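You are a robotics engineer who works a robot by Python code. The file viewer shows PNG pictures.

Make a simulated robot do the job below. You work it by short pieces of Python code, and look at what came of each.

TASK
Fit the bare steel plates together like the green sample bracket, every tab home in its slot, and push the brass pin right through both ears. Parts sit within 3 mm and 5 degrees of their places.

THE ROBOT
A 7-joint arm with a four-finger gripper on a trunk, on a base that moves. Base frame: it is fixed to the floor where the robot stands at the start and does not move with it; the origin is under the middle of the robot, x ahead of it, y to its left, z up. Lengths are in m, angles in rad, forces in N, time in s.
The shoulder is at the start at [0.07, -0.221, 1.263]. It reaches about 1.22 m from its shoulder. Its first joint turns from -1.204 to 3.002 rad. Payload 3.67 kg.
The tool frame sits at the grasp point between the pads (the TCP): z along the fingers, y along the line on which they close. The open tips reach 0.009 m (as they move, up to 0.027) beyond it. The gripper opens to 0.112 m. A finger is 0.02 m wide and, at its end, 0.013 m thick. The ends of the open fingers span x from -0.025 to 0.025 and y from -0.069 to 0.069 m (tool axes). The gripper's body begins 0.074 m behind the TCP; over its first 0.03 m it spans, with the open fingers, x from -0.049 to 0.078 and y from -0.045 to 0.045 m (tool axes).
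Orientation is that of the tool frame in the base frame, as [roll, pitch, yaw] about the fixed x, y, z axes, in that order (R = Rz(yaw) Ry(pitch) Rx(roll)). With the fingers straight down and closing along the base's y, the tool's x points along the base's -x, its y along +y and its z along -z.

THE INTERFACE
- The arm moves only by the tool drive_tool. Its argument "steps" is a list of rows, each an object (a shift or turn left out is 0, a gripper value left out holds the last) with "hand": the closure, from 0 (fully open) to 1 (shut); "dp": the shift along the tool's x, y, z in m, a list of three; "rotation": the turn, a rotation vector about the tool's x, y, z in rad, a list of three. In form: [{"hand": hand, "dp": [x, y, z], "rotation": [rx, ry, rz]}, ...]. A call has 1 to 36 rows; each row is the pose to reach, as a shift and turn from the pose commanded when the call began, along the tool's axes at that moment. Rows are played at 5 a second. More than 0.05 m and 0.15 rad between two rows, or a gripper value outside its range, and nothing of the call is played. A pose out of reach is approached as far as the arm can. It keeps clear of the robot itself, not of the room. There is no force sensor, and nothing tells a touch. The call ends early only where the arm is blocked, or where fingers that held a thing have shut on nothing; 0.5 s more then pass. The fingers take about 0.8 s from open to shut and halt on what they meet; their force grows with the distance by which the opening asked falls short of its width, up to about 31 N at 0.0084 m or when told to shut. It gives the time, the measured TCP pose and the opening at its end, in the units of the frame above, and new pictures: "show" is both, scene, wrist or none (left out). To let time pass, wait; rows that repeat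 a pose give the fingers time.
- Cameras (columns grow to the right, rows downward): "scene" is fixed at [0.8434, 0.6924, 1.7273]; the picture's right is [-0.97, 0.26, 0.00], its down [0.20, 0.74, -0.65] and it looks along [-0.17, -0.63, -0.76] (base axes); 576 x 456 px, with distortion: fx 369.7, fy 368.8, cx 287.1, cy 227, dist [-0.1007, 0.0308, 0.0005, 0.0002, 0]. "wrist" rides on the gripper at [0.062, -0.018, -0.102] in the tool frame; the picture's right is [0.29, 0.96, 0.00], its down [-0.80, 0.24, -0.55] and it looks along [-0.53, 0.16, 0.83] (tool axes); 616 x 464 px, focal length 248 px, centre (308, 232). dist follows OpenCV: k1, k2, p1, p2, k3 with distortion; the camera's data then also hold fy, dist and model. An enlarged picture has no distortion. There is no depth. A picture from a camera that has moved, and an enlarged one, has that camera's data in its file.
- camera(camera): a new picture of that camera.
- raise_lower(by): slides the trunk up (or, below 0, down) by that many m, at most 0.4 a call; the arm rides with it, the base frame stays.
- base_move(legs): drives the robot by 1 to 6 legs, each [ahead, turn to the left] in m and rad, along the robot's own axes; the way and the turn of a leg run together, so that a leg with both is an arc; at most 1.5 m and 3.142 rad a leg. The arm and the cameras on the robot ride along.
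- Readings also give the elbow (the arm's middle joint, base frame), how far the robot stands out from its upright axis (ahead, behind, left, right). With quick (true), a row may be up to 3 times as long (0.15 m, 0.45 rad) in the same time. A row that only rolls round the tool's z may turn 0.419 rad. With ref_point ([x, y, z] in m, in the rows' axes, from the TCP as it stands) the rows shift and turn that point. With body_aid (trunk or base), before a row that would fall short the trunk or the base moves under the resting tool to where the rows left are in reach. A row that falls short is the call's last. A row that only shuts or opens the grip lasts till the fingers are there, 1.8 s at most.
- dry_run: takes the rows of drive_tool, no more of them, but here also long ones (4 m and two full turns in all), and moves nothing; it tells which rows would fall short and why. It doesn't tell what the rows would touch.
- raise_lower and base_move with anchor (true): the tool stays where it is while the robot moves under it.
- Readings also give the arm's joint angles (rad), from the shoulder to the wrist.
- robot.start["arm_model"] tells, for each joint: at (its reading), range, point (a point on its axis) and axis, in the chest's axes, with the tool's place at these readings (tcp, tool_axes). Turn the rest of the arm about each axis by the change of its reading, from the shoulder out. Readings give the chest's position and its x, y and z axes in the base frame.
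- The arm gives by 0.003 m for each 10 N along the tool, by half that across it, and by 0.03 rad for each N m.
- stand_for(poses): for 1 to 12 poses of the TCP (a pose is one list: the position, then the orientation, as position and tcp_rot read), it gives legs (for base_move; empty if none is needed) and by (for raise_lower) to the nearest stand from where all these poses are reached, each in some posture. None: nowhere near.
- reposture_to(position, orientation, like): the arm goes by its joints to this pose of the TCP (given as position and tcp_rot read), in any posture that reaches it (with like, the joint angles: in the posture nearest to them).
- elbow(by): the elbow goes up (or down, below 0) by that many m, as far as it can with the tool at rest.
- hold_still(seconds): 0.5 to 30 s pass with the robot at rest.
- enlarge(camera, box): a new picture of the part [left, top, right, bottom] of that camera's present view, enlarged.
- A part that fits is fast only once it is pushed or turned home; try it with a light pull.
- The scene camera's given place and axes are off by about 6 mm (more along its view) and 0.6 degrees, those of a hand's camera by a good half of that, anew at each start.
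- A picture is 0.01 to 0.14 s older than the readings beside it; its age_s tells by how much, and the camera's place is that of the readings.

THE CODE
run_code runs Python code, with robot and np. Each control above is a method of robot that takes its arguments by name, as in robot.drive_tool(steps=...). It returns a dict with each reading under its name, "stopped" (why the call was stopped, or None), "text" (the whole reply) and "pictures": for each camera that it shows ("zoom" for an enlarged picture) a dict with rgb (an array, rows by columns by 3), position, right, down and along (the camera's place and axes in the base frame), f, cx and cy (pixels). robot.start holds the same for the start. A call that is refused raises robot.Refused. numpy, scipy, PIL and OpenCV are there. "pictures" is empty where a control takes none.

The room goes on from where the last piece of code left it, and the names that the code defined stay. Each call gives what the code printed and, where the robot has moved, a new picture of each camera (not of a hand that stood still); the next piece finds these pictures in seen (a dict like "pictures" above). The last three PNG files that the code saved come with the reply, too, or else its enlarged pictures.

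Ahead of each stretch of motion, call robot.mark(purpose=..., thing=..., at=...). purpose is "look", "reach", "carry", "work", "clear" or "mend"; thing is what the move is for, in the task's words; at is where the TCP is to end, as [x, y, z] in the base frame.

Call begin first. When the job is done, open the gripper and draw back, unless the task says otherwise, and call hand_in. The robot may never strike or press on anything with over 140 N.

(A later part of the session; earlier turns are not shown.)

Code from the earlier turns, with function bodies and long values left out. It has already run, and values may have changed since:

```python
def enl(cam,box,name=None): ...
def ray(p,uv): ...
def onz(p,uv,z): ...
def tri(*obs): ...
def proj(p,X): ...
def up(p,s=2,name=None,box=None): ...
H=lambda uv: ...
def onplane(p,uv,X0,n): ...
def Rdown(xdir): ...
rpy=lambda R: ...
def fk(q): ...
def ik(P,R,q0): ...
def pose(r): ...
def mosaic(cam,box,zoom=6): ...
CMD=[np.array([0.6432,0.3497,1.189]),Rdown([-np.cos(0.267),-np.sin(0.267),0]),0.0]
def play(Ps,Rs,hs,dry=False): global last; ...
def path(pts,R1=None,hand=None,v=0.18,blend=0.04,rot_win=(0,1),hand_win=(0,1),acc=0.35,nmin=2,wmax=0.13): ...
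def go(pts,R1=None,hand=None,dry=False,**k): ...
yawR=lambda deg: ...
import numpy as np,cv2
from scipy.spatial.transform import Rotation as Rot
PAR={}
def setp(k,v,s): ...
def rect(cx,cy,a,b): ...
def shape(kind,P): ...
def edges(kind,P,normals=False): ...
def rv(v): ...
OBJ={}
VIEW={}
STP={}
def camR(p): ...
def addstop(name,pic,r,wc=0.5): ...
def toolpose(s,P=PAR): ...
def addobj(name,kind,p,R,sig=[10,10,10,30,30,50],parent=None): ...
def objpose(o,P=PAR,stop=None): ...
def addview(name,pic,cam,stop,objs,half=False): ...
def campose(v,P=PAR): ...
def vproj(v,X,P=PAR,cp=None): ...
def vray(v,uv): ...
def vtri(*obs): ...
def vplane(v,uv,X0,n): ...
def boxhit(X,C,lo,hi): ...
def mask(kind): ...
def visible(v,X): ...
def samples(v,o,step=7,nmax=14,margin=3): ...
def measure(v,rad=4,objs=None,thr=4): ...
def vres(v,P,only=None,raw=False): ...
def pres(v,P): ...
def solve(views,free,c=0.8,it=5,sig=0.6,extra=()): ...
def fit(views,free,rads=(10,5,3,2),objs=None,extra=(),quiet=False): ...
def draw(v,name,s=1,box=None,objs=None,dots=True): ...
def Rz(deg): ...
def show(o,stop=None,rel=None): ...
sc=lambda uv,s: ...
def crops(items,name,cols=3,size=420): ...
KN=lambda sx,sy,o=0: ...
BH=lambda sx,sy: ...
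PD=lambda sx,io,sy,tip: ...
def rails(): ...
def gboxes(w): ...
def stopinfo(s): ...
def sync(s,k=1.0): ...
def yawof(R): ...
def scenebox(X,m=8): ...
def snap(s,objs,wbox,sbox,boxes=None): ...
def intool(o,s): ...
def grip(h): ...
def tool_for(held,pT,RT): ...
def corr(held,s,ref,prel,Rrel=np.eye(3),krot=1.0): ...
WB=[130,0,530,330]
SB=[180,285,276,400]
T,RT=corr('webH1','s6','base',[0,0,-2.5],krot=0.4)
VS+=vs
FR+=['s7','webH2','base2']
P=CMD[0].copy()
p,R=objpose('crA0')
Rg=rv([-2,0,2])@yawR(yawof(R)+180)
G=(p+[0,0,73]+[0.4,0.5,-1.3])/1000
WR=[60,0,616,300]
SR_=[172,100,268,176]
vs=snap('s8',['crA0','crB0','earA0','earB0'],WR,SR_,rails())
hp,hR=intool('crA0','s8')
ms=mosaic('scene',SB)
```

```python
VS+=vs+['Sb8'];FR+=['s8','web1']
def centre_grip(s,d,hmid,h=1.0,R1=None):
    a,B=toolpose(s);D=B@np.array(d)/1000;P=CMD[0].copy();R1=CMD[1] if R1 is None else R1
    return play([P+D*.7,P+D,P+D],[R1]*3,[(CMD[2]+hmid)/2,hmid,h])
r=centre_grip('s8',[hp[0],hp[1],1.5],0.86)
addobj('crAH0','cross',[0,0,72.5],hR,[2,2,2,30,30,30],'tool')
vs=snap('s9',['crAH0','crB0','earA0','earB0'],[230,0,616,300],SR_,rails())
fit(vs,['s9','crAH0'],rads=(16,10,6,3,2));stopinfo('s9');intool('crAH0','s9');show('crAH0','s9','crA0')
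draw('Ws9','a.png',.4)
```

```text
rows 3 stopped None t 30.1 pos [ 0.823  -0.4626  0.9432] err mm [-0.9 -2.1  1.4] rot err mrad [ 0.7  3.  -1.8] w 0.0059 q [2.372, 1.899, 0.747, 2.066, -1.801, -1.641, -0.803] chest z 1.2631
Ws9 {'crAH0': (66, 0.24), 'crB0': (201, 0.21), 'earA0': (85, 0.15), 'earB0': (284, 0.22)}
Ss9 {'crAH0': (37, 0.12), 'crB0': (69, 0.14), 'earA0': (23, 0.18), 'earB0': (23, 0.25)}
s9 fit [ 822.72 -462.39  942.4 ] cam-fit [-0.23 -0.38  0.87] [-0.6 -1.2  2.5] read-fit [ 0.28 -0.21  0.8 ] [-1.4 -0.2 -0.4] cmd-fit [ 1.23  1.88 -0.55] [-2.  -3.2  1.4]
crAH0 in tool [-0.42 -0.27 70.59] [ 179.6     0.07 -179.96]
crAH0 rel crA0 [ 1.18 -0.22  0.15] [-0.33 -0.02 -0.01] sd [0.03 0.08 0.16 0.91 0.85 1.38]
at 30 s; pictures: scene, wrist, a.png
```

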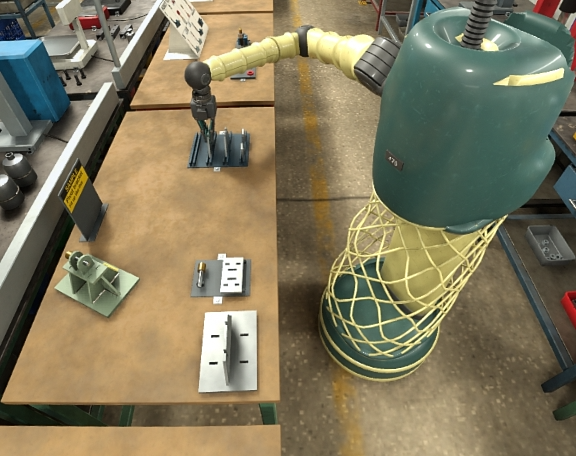

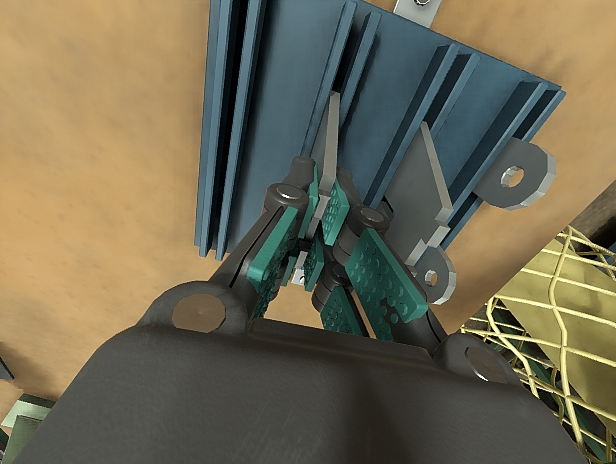

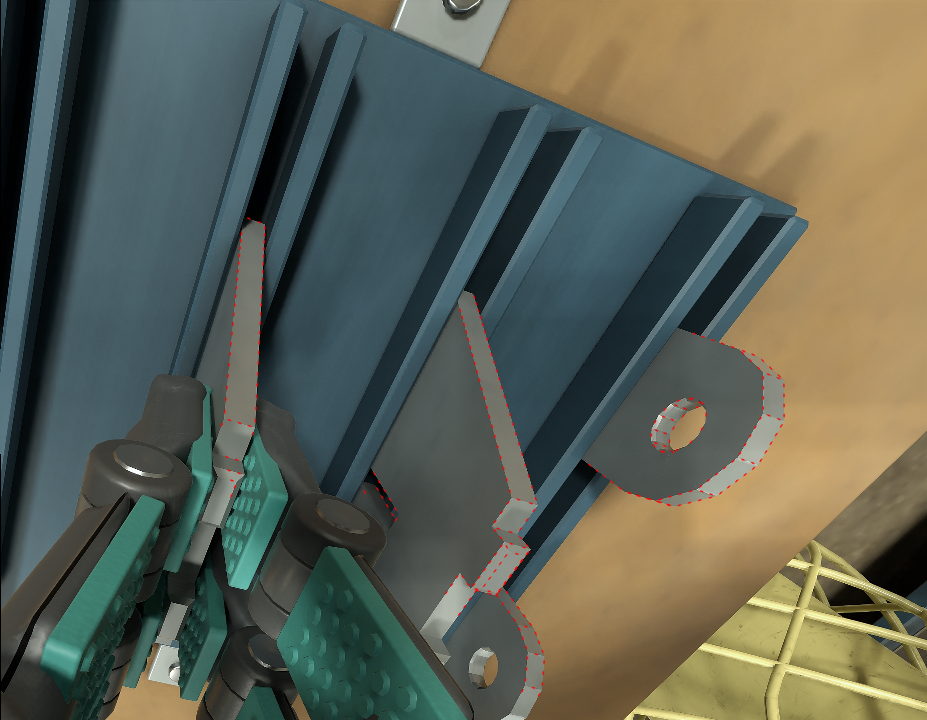

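```python
def sync(s,k=1.0,dz=0):
    p,R=toolpose(s);c=STP[s]['cmd']
    CMD[0]=CMD[0]+p/1000-c[0]+[0,0,dz/1000];CMD[1]=Rot.from_rotvec(k*Rot.from_matrix(R@c[1].T).as_rotvec()).as_matrix()@CMD[1]
sync('s9',0)
bp,bR=objpose('base2')
T,RT=tool_for('crAH0',bp+bR@[-33.8,-0.2,77],bR@Rz(-90))
P=CMD[0]
pts=[P+[0,0,0.115],T+[0,0,0.04],T]
go(pts,RT,dry=True,v=0.2,blend=0.05,rot_win=(0.14,0.9))
robot.mark(purpose='carry',thing='first steel cross plate',at=list(T-[0,0,0.077]))
r=go(pts,RT,v=0.2,blend=0.05,rot_win=(0.14,0.9),acc=0.2,wmax=0.145)
addobj('crAH1','cross',*objpose('crAH0'),[2,2,2,30,30,30],'tool')
WB2=[40,0,616,330];SB=[180,285,276,400]
vs=snap('s10',['crAH1','base2','web1'],WB2,SB)
fit(vs,['s10','crAH1'],rads=(16,10,6,3,2));stopinfo('s10');intool('crAH1','s10');show('crAH1','s10','base2')
draw('Ws10','a.png',.45);draw('Ss10','b.png',1.5)
```

```text
every row is in reach
rows 27 stopped None t 36.4 pos [0.8844 0.2889 1.0164] err mm [ 0.5  0.3 -0.1] rot err mrad [3.  1.  2.1] w 0.0059 q [1.995, 0.251, 0.977, 1.71, -1.178, -1.065, 1.712] chest z 1.2635
Ws10 {'crAH1': (108, 0.09), 'base2': (177, 0.17), 'web1': (203, 0.26)}
Ss10 {'crAH1': (84, 0.06), 'base2': (172, 0.14), 'web1': (110, 0.06)}
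s10 fit [ 883.96  288.74 1017.3 ] cam-fit [ 1.08 -0.5  -1.46] [ 1.2 -0.5  1.7] read-fit [ 0.44  0.16 -0.9 ] [ 0.9  0.1 -2. ] cmd-fit [-0.07 -0.13 -0.77] [-2.1 -0.9 -4.1]
crAH1 in tool [-0.54 -0.54 70.8 ] [179.21   0.02 179.98]
crAH1 rel base2 [-33.79  -0.25  77.56] [ -0.28   0.13 -89.71] sd [0.02 0.04 0.11 0.45 0.56 0.87]
at 36 s; pictures: scene, wrist, a.png, b.png
```

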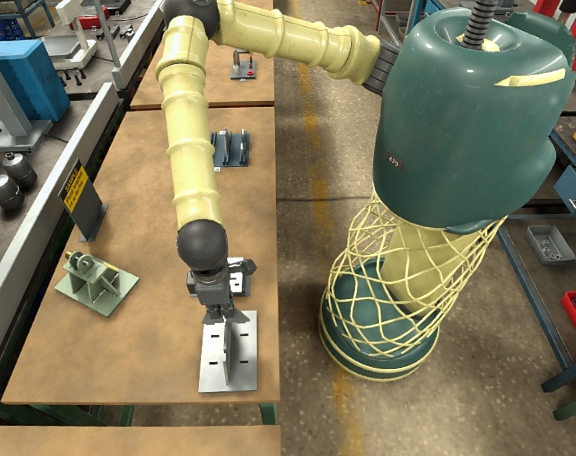

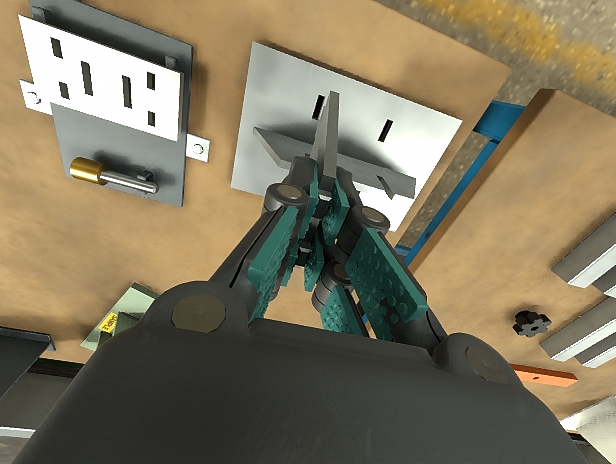

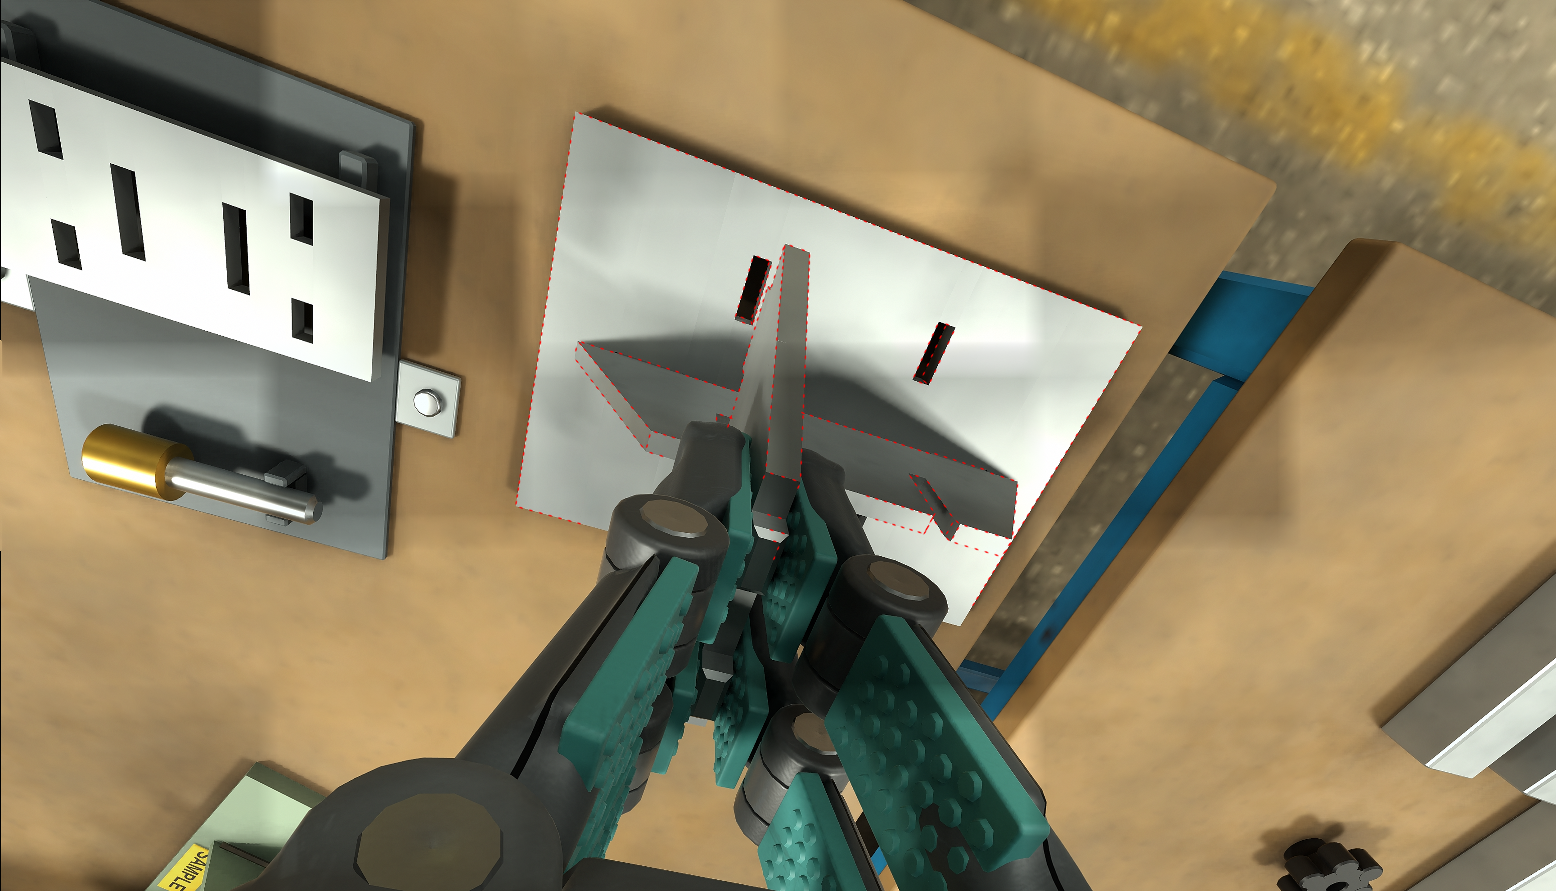

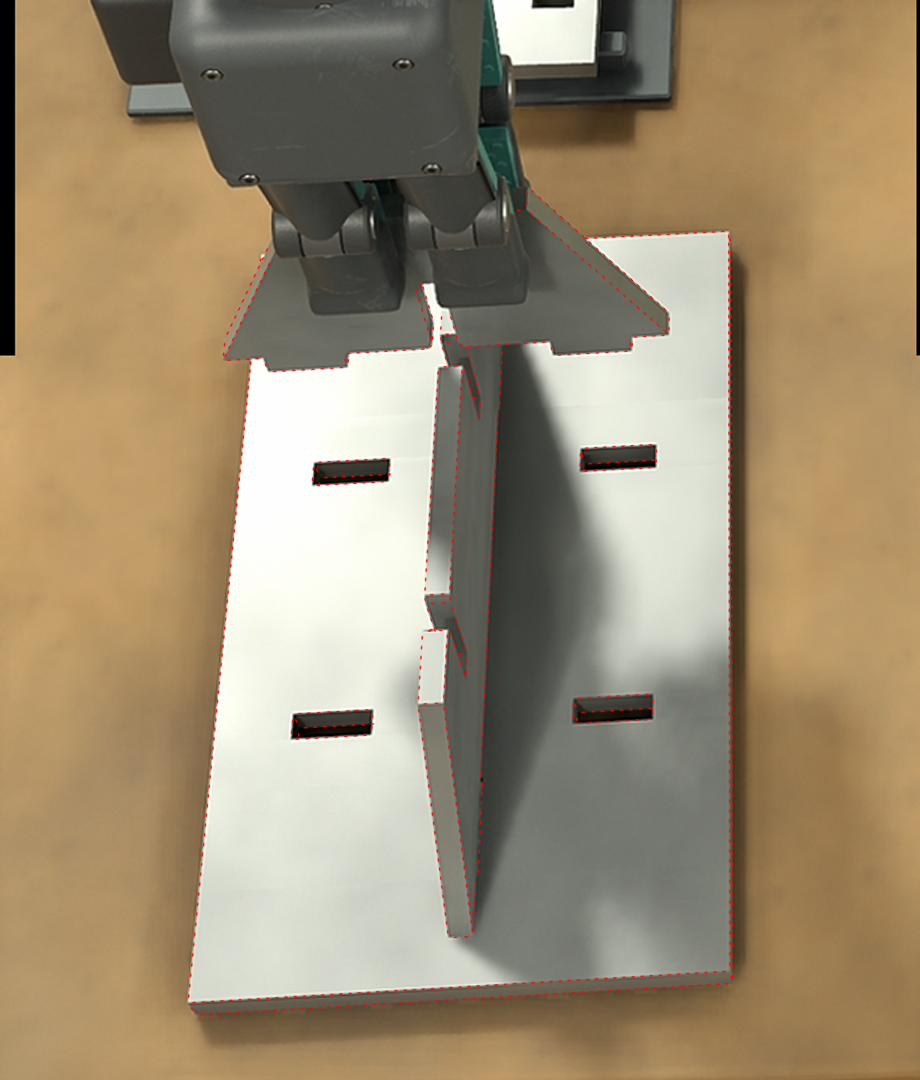

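```python
VIEW['Ws10']['objs'].append('top0')
VS+=vs;FR+=['s10','crAH1']
fit(VS,FR,rads=(3,2),quiet=True);print(PAR['mount'],PAR['scene']);show('base2');show('top0');show('web1',None,'base2');show('crAH1','s10','base2')
T,RT=corr('crAH1','s10','base2',[-33.9,-0.15,28],Rz(-90),krot=0.6)
robot.mark(purpose='work',thing='first steel cross plate',at=list(T-[0,0,0.03]))
r=go([T],RT,v=0.03,acc=0.04)
addobj('crAH2','cross',*objpose('crAH1'),[2,2,2,30,30,30],'tool')
WB=[130,0,560,300]
vs=snap('s11',['crAH2','base2','web1'],WB,SB)
fit(vs,['s11','crAH2'],rads=(16,10,6,3,2));stopinfo('s11');intool('crAH2','s11');show('crAH2','s11','base2');intool('web1','s11')
draw('Ws11','a.png',.45);draw('Ss11','b.png',1.5)
```

```text
[ 1.4586 -2.597  -1.4451 -5.414  -2.8431 -7.3058] [-6.578  -0.2291 -1.8311  0.5189  8.0214  8.9324]
base2 rel None [891.3  321.71 868.94] [ 0.01  0.01 77.55] sd [0.2  0.21 0.02 0.1  0.1  0.46]
top0 rel None [845.87 120.26 881.09] [-0.01 -0.05 76.26] sd [0.21 0.17 0.14 0.94 0.79 0.54]
web1 rel base2 [ 0.27 -0.19 -0.01] [ 0.03  0.02 -0.05] sd [0.04 0.03 0.07 0.66 0.71 0.37]
crAH1 rel base2 [-33.79  -0.27  77.58] [ -0.29   0.14 -89.68] sd [0.12 0.08 0.24 0.65 0.81 1.  ]
move mm [ -0.31  -0.27 -49.58] turn mrad [ 2.7 -2.1 -3.4]
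rows 13 stopped None t 39.4 pos [0.8834 0.2895 0.968 ] err mm [-0.2  1.2  1. ] rot err mrad [ 1.1  1.9 -3.5] w 0.0059 q [1.95, 0.227, 0.934, 1.703, -1.22, -1.004, 1.742] chest z 1.2634
Ws11 {'crAH2': (116, 0.14), 'base2': (115, 0.92), 'web1': (169, 0.48)}
Ss11 {'crAH2': (77, 0.49), 'base2': (164, 0.09), 'web1': (54, 0.9)}
s11 fit [883.81 288.2  967.58] cam-fit [ 0.43 -0.05  0.1 ] [-3.4 -8.2  1.5] read-fit [-0.41  1.3   0.42] [-1.3 -6.4 -0.2] cmd-fit [-0.23  0.14 -0.63] [-2.3 -8.3  3.3]
crAH2 in tool [-0.38 -0.53 70.68] [179.15  -0.1  180.  ]
crAH2 rel base2 [-34.13   0.31  27.96] [ -0.24   0.58 -90.29] sd [0.03 0.04 0.13 0.5  0.66 0.96]
web1 in tool [-0.94 33.58 99.01] [179.55  -0.62  89.76]
at 39 s; pictures: scene, wrist, a.png, b.png
```

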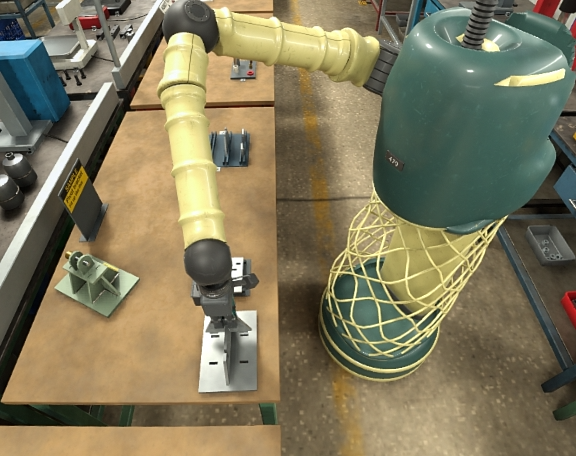

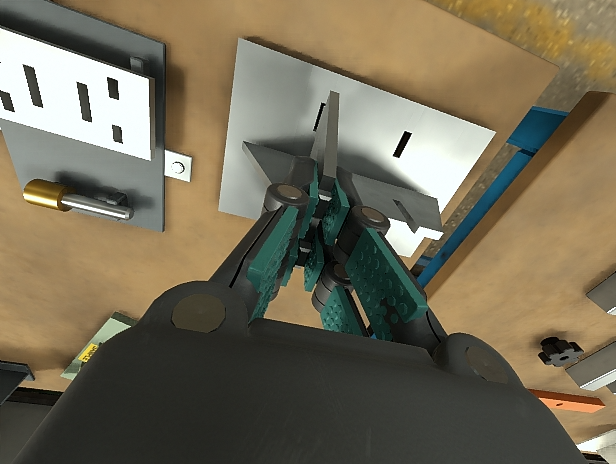

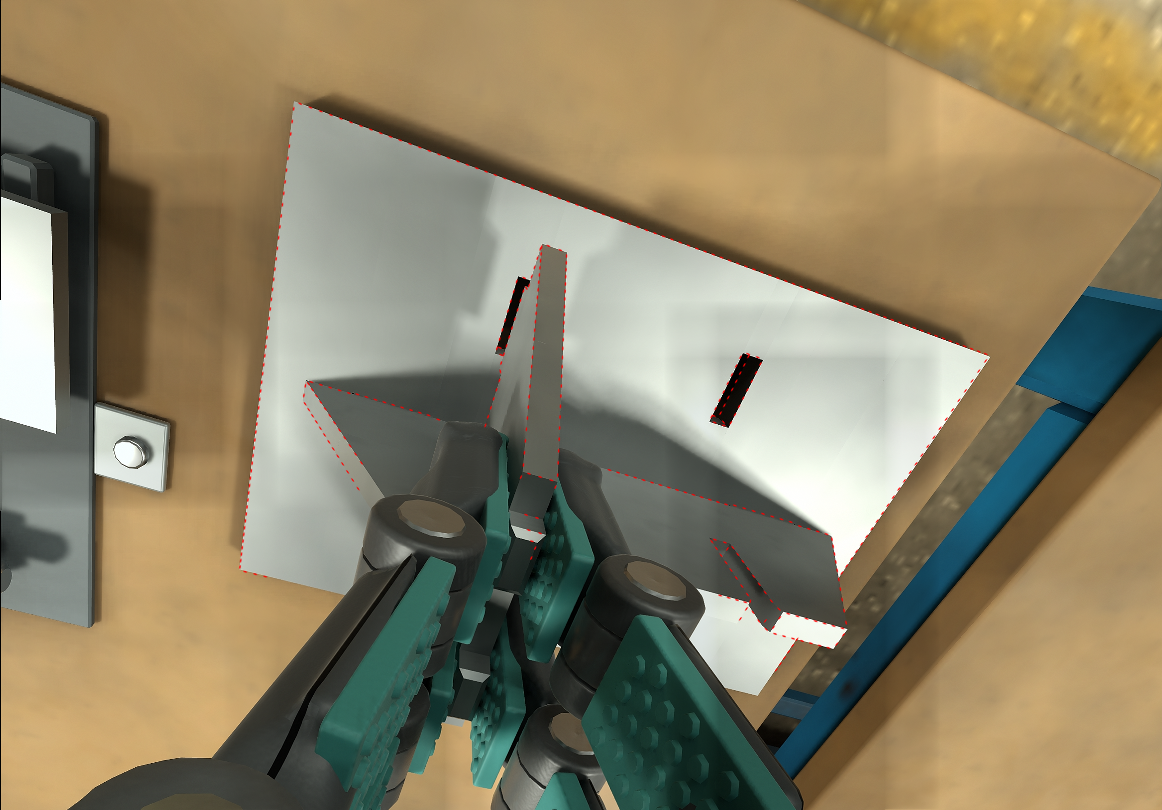

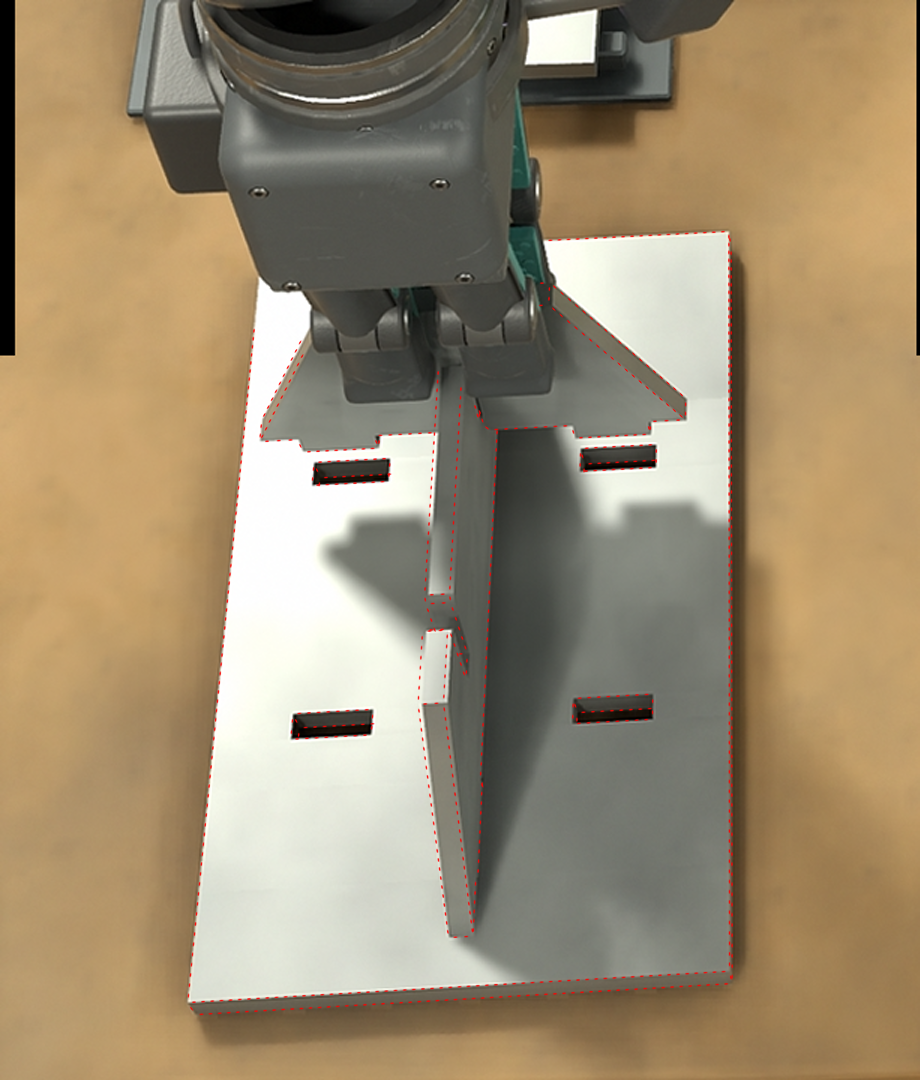

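```python
CUR={'base':'base2','web':'web1','crA':'crAH1'}
def renew(s):
    names=[]
    for k in CUR:
        o=CUR[k];O=OBJ[o];n=k+'_'+s
        if n==o: names.append(n);continue
        p,R=O['P']+O['R']@PAR[o][:3],O['R']@rv(PAR[o][3:])
        if k=='base': addobj(n,'base',p,R,[1,1,.02,.1,.1,10])
        elif O['parent']=='tool': addobj(n,O['kind'],p,R,[1,1,1,20,20,20],'tool')
        else: addobj(n,O['kind'],p,R,[.5,.5,.5,20,10,10],'base_'+s)
        names.append(n)
    for k,n in zip(list(CUR),names): CUR[k]=n
    return names
def report(s):
    if s in STP: stopinfo(s)
    s=s if s in STP else None
    show(CUR['base'],None,'base')
    for k,o in CUR.items():
        if k!='base':
            show(o,s,CUR['base'])
            if OBJ[o]['parent']=='tool': intool(o,s)
def look(s,wb=None,sb=None,take=True,extra_objs=()):
    names=renew(s)
    if take: vs=snap(s,names+list(extra_objs),wb or WB,sb or SB)
    else:
        vs=['W'+s,'S'+s];PAR[s][:]=0
        for v in vs: VIEW[v]['objs']=names+list(extra_objs);VIEW[v]['M']={}
    fit(vs,[s,names[0]],rads=(16,10,6,3),objs=names[:1]+list(extra_objs),quiet=True)
    fit(vs,[s]+names,rads=(12,8,5,3,2));report(s);return vs
vs=look('s11',take=False);intool(CUR['web'],'s11')
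draw('Ss11','b.png',2,(150,150,500,660))
```

```text
Ws11 {'base_s11': (138, 0.1), 'web_s11': (170, 0.1), 'crA_s11': (117, 0.13)}
Ss11 {'base_s11': (164, 0.09), 'web_s11': (91, 0.09), 'crA_s11': (79, 0.08)}
s11 fit [883.12 288.67 967.45] cam-fit [ 1.13 -0.52  0.23] [-0.4 -1.3 -0.2] read-fit [0.28 0.83 0.55] [ 1.8  0.5 -1.8] cmd-fit [ 0.47 -0.33 -0.5 ] [ 0.7 -1.5  1.7]
base_s11 rel base [-0.   -0.07 -0.12] [ 0.   -0.01 -0.02] sd [0.03 0.04 0.02 0.1  0.1  0.49]
web_s11 rel base_s11 [ 0.29 -0.02  0.02] [-0.6  -0.01  0.  ] sd [0.03 0.03 0.06 0.71 0.75 0.41]
crA_s11 rel base_s11 [-33.97   0.57  28.16] [ -0.3    0.07 -90.2 ] sd [0.02 0.04 0.12 0.46 0.6  0.91]
crA_s11 in tool [-0.38 -0.57 70.35] [ 179.18   -0.01 -179.99]
web_s11 in tool [-0.88 33.44 98.8 ] [179.34  -0.52  89.81]
at 39 s; pictures: b.png
```

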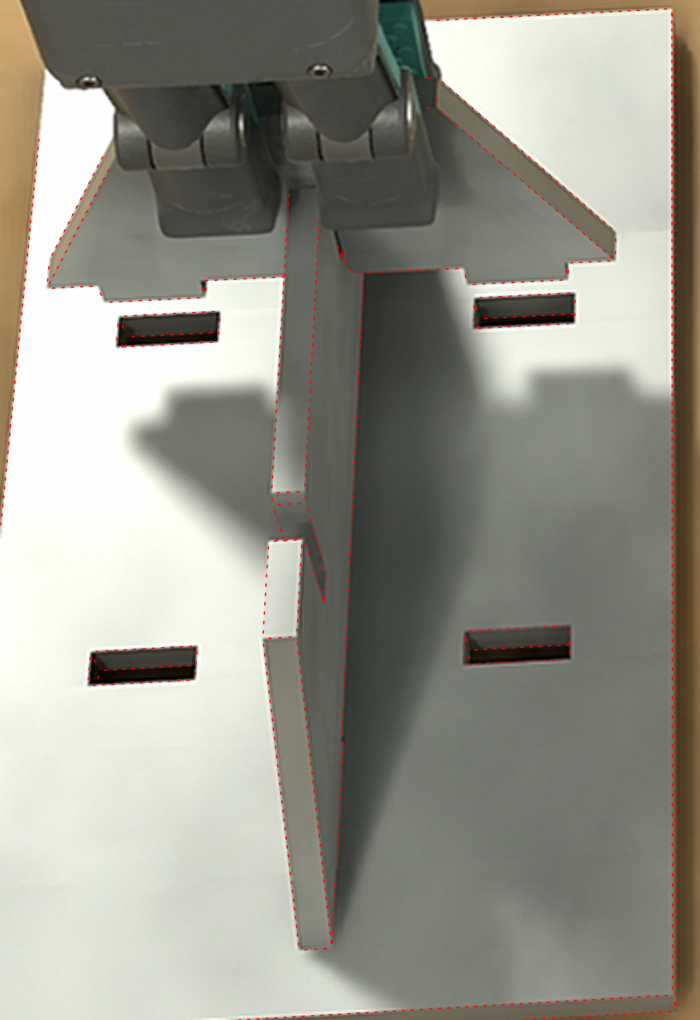

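```python
T,RT=corr(CUR['crA'],'s11',CUR['base'],[-33.9,0,-2.5],Rz(-90),krot=0.3)
robot.mark(purpose='work',thing='first steel cross plate',at=list(T))
r=go([T],RT,v=0.02,acc=0.05)
vs=look('s12')
draw('Ss12','b.png',2,(150,150,500,660))
```

```text
move mm [  0.52  -0.16 -30.66] turn mrad [ 1.5 -0.7  1. ]
rows 10 stopped None t 41.6 pos [0.8835 0.2891 0.9398] err mm [-0.6  0.9  3.5] rot err mrad [-0.8  0.7 -4.6] w 0.0059 q [1.913, 0.218, 0.922, 1.691, -1.253, -0.983, 1.754] chest z 1.263
Ws12 {'base_s12': (138, 0.09), 'web_s12': (182, 0.13), 'crA_s12': (88, 0.19)}
Ss12 {'base_s12': (146, 0.08), 'web_s12': (95, 0.07), 'crA_s12': (58, 0.05)}
s12 fit [883.61 288.72 939.3 ] cam-fit [-0.22 -0.22  0.49] [1.2 0.8 0.9] read-fit [-0.11  0.38  0.5 ] [ 1.8 -1.  -1.4] cmd-fit [ 0.5  -0.55 -3.01] [ 2.6 -1.6  3.1]
base_s12 rel base [-0.01 -0.05 -0.12] [ 0.   -0.01 -0.02] sd [0.04 0.04 0.02 0.1  0.1  0.55]
web_s12 rel base_s12 [ 0.3  0.2 -0. ] [ 0.03 -0.01 -0.08] sd [0.03 0.03 0.04 0.7  0.69 0.39]
crA_s12 rel base_s12 [-33.86   0.03   0.04] [ -0.37   0.02 -90.22] sd [0.03 0.06 0.13 0.67 0.71 1.23]
crA_s12 in tool [-0.39 -0.6  70.31] [ 179.13   -0.   -179.99]
at 42 s; pictures: scene, wrist, b.png
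```

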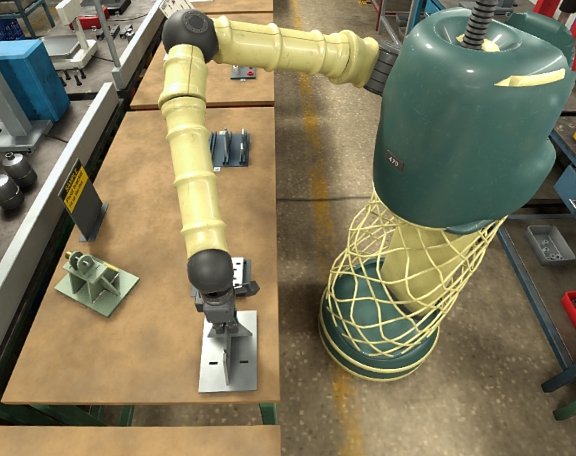

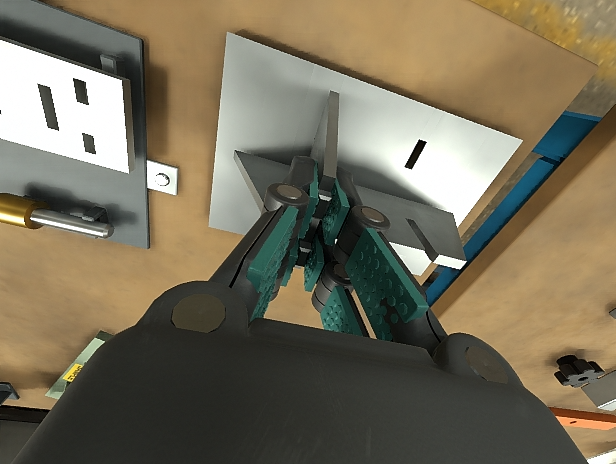

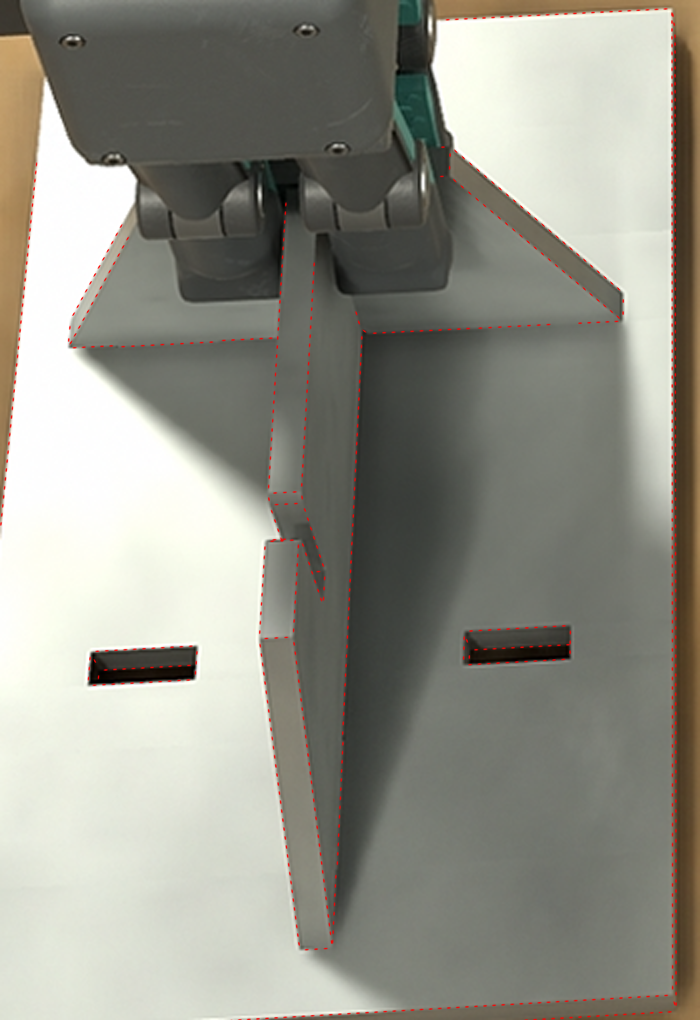

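```python
def placed(k,s):
    o=CUR[k];p,R=objpose(o,PAR,s);a,B=objpose(CUR['base']);n=k+'_placed'
    addobj(n,OBJ[o]['kind'],B.T@(p-a),B.T@R,[.5,.5,.5,20,10,10],CUR['base']);CUR[k]=n
placed('crA','s12')
P=CMD[0].copy()
robot.mark(purpose='clear',thing='first steel cross plate',at=list(P+[0,0,0.09]))
r=grip(0.78)
p,R=objpose('crB0');Rg=rv([-1,-1,2])@yawR(yawof(R)+180);G=(p+[0,0,70.5]+[0.2,0.3,-0.8])/1000
robot.mark(purpose='reach',thing='second steel cross plate',at=list(G))
r=go([P+[0,0,0.10],G+[0,0,0.095],G],Rg,v=0.22,blend=0.045,rot_win=(0.08,0.92),acc=0.25,wmax=0.145);print(r['elbow'])
WR=[230,0,616,300]
vs=snap('s13',['crB0','earA0','earB0'],WR,SR_,rails())
fit(vs,['s13'],rads=(16,10,6,3,2));stopinfo('s13');hp,hR=intool('crB0','s13')
def look_scene(s):
    names=renew(s);addview('S'+s,mosaic('scene',SB),'scene',None,names);fit(['S'+s],names,rads=(6,4,2));report(s)
look_scene('b13')
draw('Sb13','b.png',1.2)
```

```text
rows 1 stopped None t 42.4 pos [0.8842 0.2892 0.9366] err mm [0.1 1.  0.3] rot err mrad [ 1.1  0.3 -4.6] w 0.0249 q [1.909, 0.218, 0.918, 1.691, -1.255, -0.977, 1.756] chest z 1.2624
rows 26 stopped None t 48.1 pos [ 0.7622 -0.4474  0.9409] err mm [-2.1  1.3 -0.7] rot err mrad [-0.6  3.  -2.1] w 0.0249 q [2.241, 1.988, 0.867, 2.201, -1.824, -1.662, -0.768] chest z 1.2628
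[0.3395, -0.672, 1.1265]
Ws13 {'crB0': (350, 0.22), 'earB0': (258, 0.28)}
Ss13 {'crB0': (62, 0.14), 'earA0': (23, 0.18), 'earB0': (22, 0.18)}
s13 fit [ 763.67 -447.75  941.64] cam-fit [-1.51 -0.45 -0.04] [-2.2 -1.1  0.7] read-fit [-1.47  0.35 -0.74] [1.1 0.1 0.2] cmd-fit [ 0.65 -0.99 -0.04] [ 1.7 -3.   2.3]
crB0 in tool [ 0.93 -0.83 69.75] [179.98   0.15 179.98]
Sb13 {'base_b13': (140, 0.09), 'web_b13': (120, 0.08), 'crA_b13': (112, 0.08)}
base_b13 rel base [-0.01 -0.06 -0.12] [ 0.   -0.01  0.  ] sd [0.04 0.06 0.02 0.1  0.1  0.75]
web_b13 rel base_b13 [0.31 0.22 0.04] [ 0.03 -0.01 -0.12] sd [0.25 0.11 0.43 1.25 2.3  1.08]
crA_b13 rel base_b13 [-33.82   0.32   0.01] [  0.05   0.01 -90.19] sd [0.14 0.23 0.43 1.7  1.66 2.47]
at 48 s; pictures: scene, wrist, b.png
```

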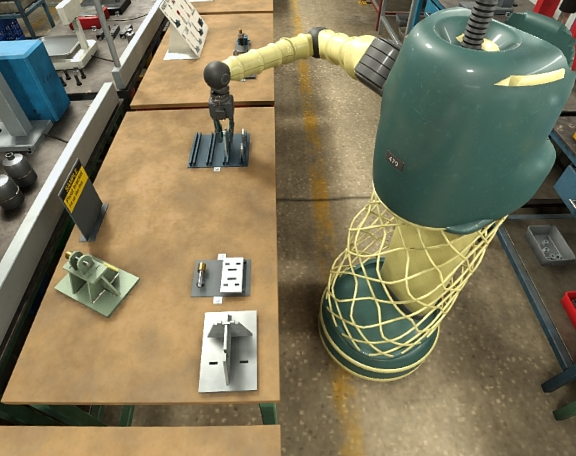

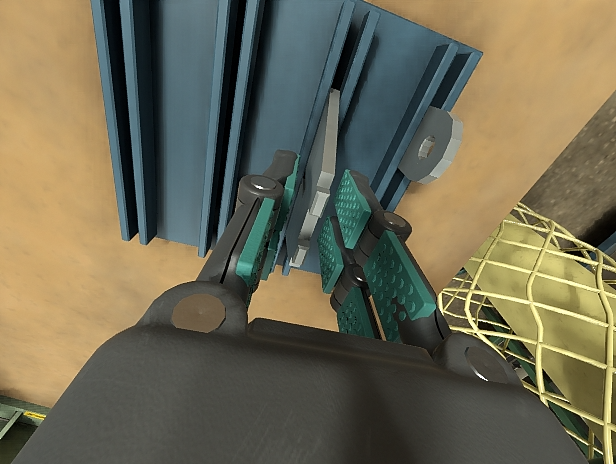

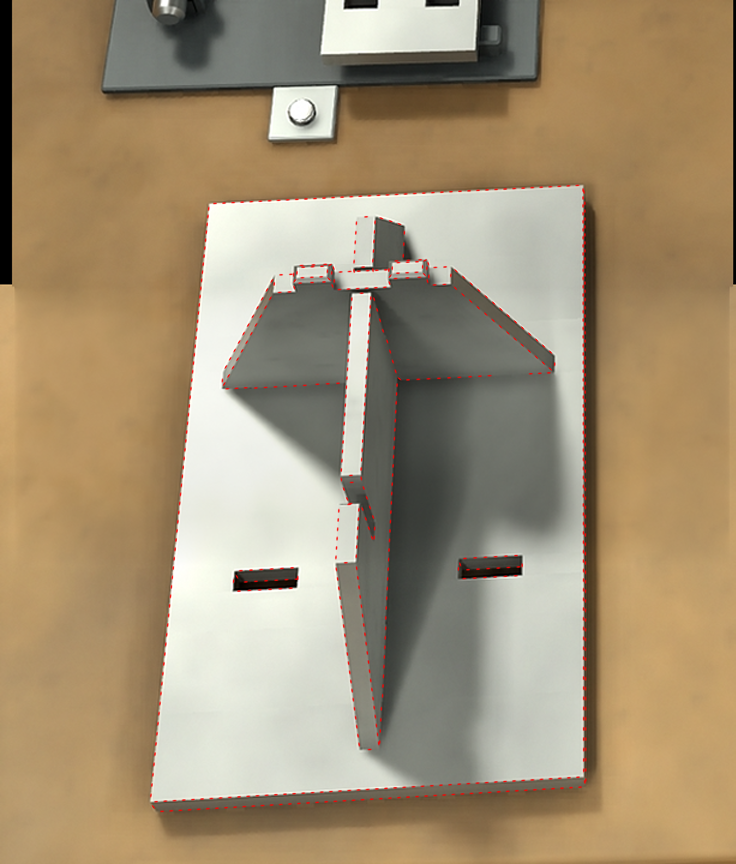

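```python
def centre_grip(s,d,hmid,h=1.0,R1=None):
    a,B=toolpose(s);D=B@np.array(d)/1000;P=CMD[0].copy();R1=CMD[1] if R1 is None else R1
    return play([P+D]*3,[R1]*3,[(CMD[2]+hmid)/2,hmid,h])
r=centre_grip('s13',[hp[0],hp[1],0],0.85)
addobj('crBH0','cross',[0,0,70],hR,[2,2,2,30,30,30],'tool')
vs=snap('s14',['crBH0','earA0','earB0'],WR,SR_,rails())
fit(vs,['s14','crBH0'],rads=(16,10,6,3,2));stopinfo('s14');intool('crBH0','s14');show('crBH0','s14','crB0')
draw('Ws14','a.png',.3)
```

```text
rows 3 stopped None t 49.0 pos [ 0.7638 -0.4491  0.9419] err mm [-1.1  0.7  0.3] rot err mrad [ 0.9  4.7 -2.1] w 0.0062 q [2.239, 1.986, 0.871, 2.196, -1.822, -1.662, -0.773] chest z 1.2632
Ws14 {'crBH0': (67, 0.21), 'earB0': (241, 0.2)}
Ss14 {'crBH0': (41, 0.16), 'earA0': (23, 0.17), 'earB0': (23, 0.18)}
s14 fit [ 764.19 -449.53  941.52] cam-fit [-1.4  -0.16  0.07] [-0.5 -0.3  0.9] read-fit [-0.39  0.43  0.38] [ 1.1  1.3 -0.3] cmd-fit [ 0.72 -0.31  0.07] [ 0.2 -3.4  1.9]
crBH0 in tool [-0.77 -0.22 69.45] [ 179.76    0.2  -179.93]
crBH0 rel crB0 [ 0.18 -0.26  0.18] [-0.17 -0.12 -0.07] sd [0.03 0.09 0.17 0.92 0.89 1.47]
at 49 s; pictures: scene, wrist, a.png
```

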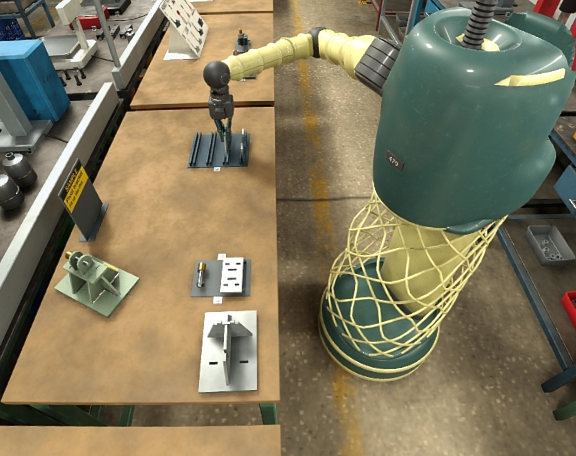

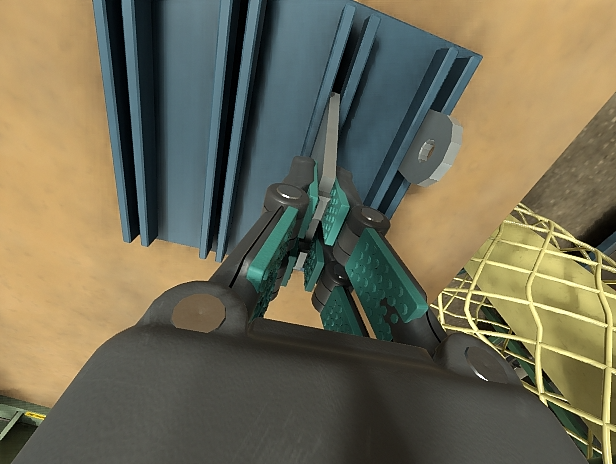

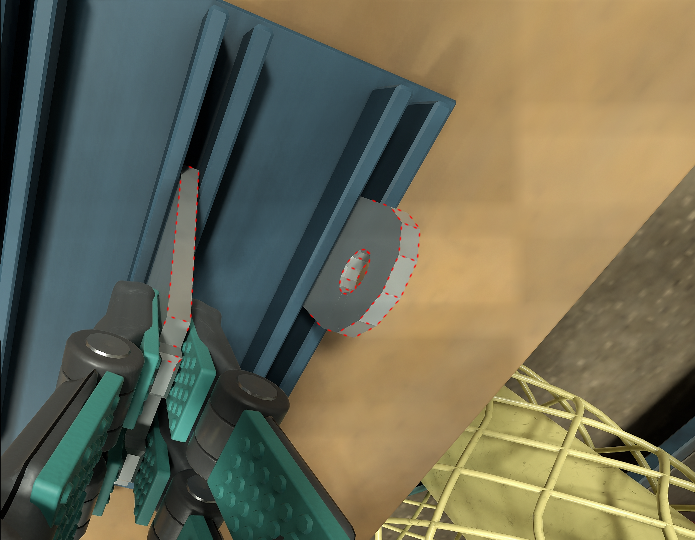

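```python
bp,bR=objpose(CUR['base'])
T,RT=tool_for('crBH0',bp+bR@[34.2,0.1,76],bR@Rz(-90));T=T+np.array([0.2,-0.3,-0.6])/1000;RT=rv([0,-1,-3])@RT
P=CMD[0]
pts=[P+[0,0,0.115],T+[0,0,0.045],T]
go(pts,RT,dry=True,v=0.2,blend=0.05,rot_win=(0.14,0.88))
robot.mark(purpose='carry',thing='second steel cross plate',at=list(T-[0,0,0.076]))
r=go(pts,RT,v=0.2,blend=0.05,rot_win=(0.14,0.88),acc=0.2,wmax=0.145)
CUR['crB']='crBH0'
vs=look('s15',wb=[60,0,500,300])
draw('Ws15','a.png',.45);draw('Ss15','b.png',1.3)
```

```text
every row is in reach
rows 29 stopped None t 55.1 pos [0.8977 0.3549 1.0138] err mm [-0.6  0.   0. ] rot err mrad [1.1 3.2 3.2] w 0.0062 q [1.878, 0.175, 1.105, 1.546, -1.229, -1.182, 1.712] chest z 1.2631
Ws15 {'base_s15': (148, 0.08), 'web_s15': (174, 0.11), 'crA_s15': (290, 0.18), 'crB_s15': (109, 0.17)}
Ss15 {'base_s15': (140, 0.09), 'web_s15': (69, 0.06), 'crA_s15': (41, 0.05), 'crB_s15': (72, 0.07)}
s15 fit [ 897.55  355.2  1013.43] cam-fit [ 1.86 -0.59 -0.13] [ 0.4 -1.2  0.1] read-fit [ 0.15 -0.3   0.37] [-0.2 -0.  -2.3] cmd-fit [ 0.72 -0.32  0.36] [-1.2 -3.3 -5.5]
base_s15 rel base [-0.   -0.06 -0.12] [ 0.   -0.01 -0.03] sd [0.04 0.04 0.02 0.1  0.1  0.57]
web_s15 rel base_s15 [ 0.27  0.19 -0.02] [ 0.02 -0.02 -0.1 ] sd [0.03 0.04 0.08 0.67 0.69 0.44]
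crA_s15 rel base_s15 [-33.84   0.3    0.  ] [  0.05   0.01 -90.17] sd [0.04 0.04 0.09 0.69 0.7  0.49]
crB_s15 rel base_s15 [34.3   0.68 74.63] [  0.06   0.24 -89.73] sd [0.02 0.04 0.15 0.49 0.7  0.92]
crB_s15 in tool [-0.89 -0.07 69.86] [179.78   0.1  179.97]
at 55 s; pictures: scene, wrist, a.png, b.png
```

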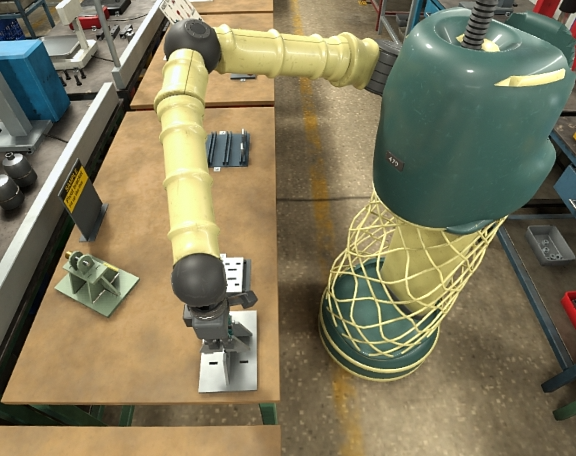

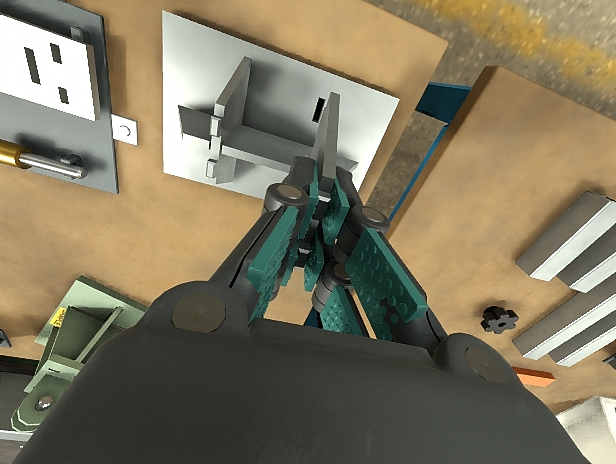

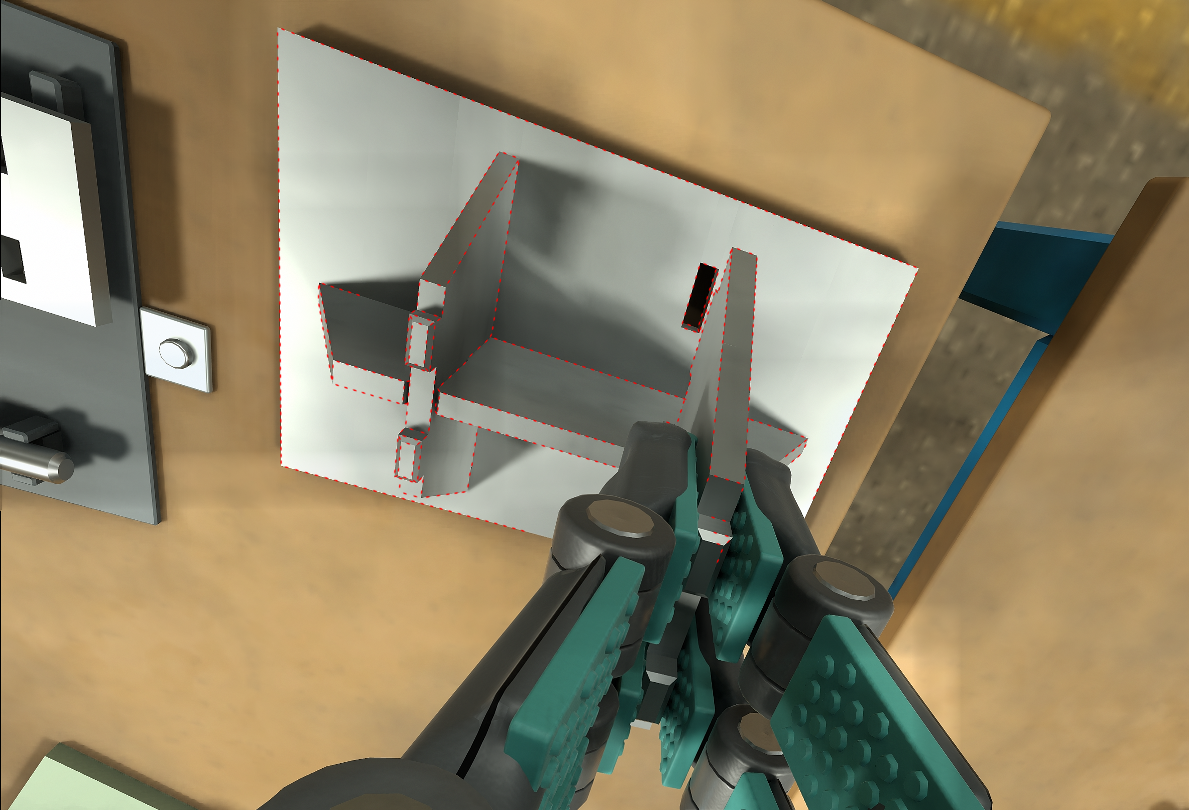

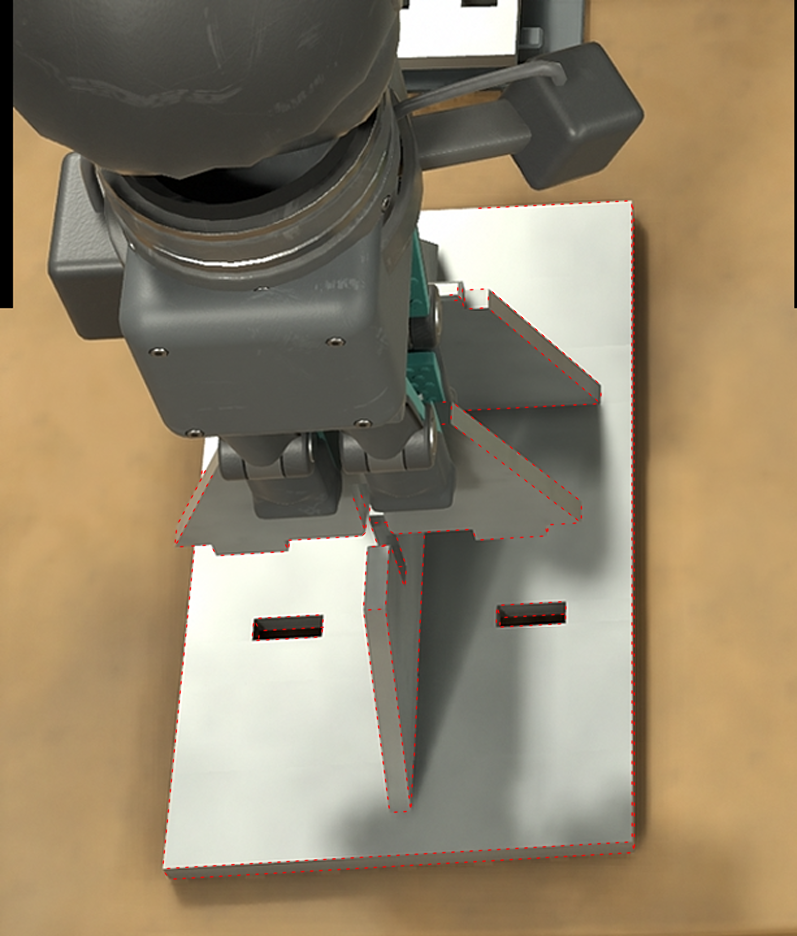

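```python
T1,RT=corr(CUR['crB'],'s15',CUR['base'],[34.2,0.05,71],Rz(-90),krot=0.35)
T,RT=corr(CUR['crB'],'s15',CUR['base'],[34.15,-0.25,-2.5],Rz(-90),krot=0.35)
robot.mark(purpose='work',thing='second steel cross plate',at=list(T))
r=go([T1,T],RT,v=0.025,acc=0.03,blend=0.002,rot_win=(0,0.3))
vs=look('s16',wb=[60,0,500,300])
draw('Ss16','b.png',1.3)
```

```text
move mm [ 0.49 -0.19 -3.63] turn mrad [-0.7 -1.3 -1.6]
move mm [  0.76  -0.31 -77.13] turn mrad [-0.7 -1.3 -1.6]
rows 20 stopped None t 59.4 pos [0.8985 0.3556 0.9392] err mm [-0.5  1.   2.5] rot err mrad [ 2.1  1.4 -1.1] w 0.0062 q [1.803, 0.15, 1.049, 1.527, -1.29, -1.105, 1.737] chest z 1.2629
Ws16 {'base_s16': (76, 0.1), 'web_s16': (174, 0.15), 'crA_s16': (401, 0.24), 'crB_s16': (75, 0.21)}
Ss16 {'base_s16': (98, 0.12), 'web_s16': (39, 0.12), 'crA_s16': (26, 0.03), 'crB_s16': (54, 0.06)}
s16 fit [898.04 355.14 938.78] cam-fit [ 0.24 -0.91  0.66] [ 0.1  0.4 -0.5] read-fit [0.46 0.46 0.42] [ 0.9  0.7 -1.5] cmd-fit [ 0.98 -0.57 -2.12] [-1.1 -0.7 -0.3]
base_s16 rel base [-0.01 -0.03 -0.12] [ 0.   -0.01 -0.04] sd [0.06 0.05 0.02 0.1  0.1  0.71]
web_s16 rel base_s16 [ 0.29  0.11 -0.02] [ 0.03  0.02 -0.17] sd [0.03 0.03 0.05 0.71 0.63 0.44]
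crA_s16 rel base_s16 [-33.82   0.3    0.01] [  0.01   0.02 -90.18] sd [0.03 0.04 0.04 0.62 0.64 0.4 ]
crB_s16 rel base_s16 [34.18 -0.11  0.07] [ -0.17   0.   -90.13] sd [0.03 0.07 0.16 0.73 0.81 1.46]
crB_s16 in tool [-0.87 -0.26 69.77] [179.55   0.11 180.  ]
at 59 s; pictures: scene, wrist, b.png
```

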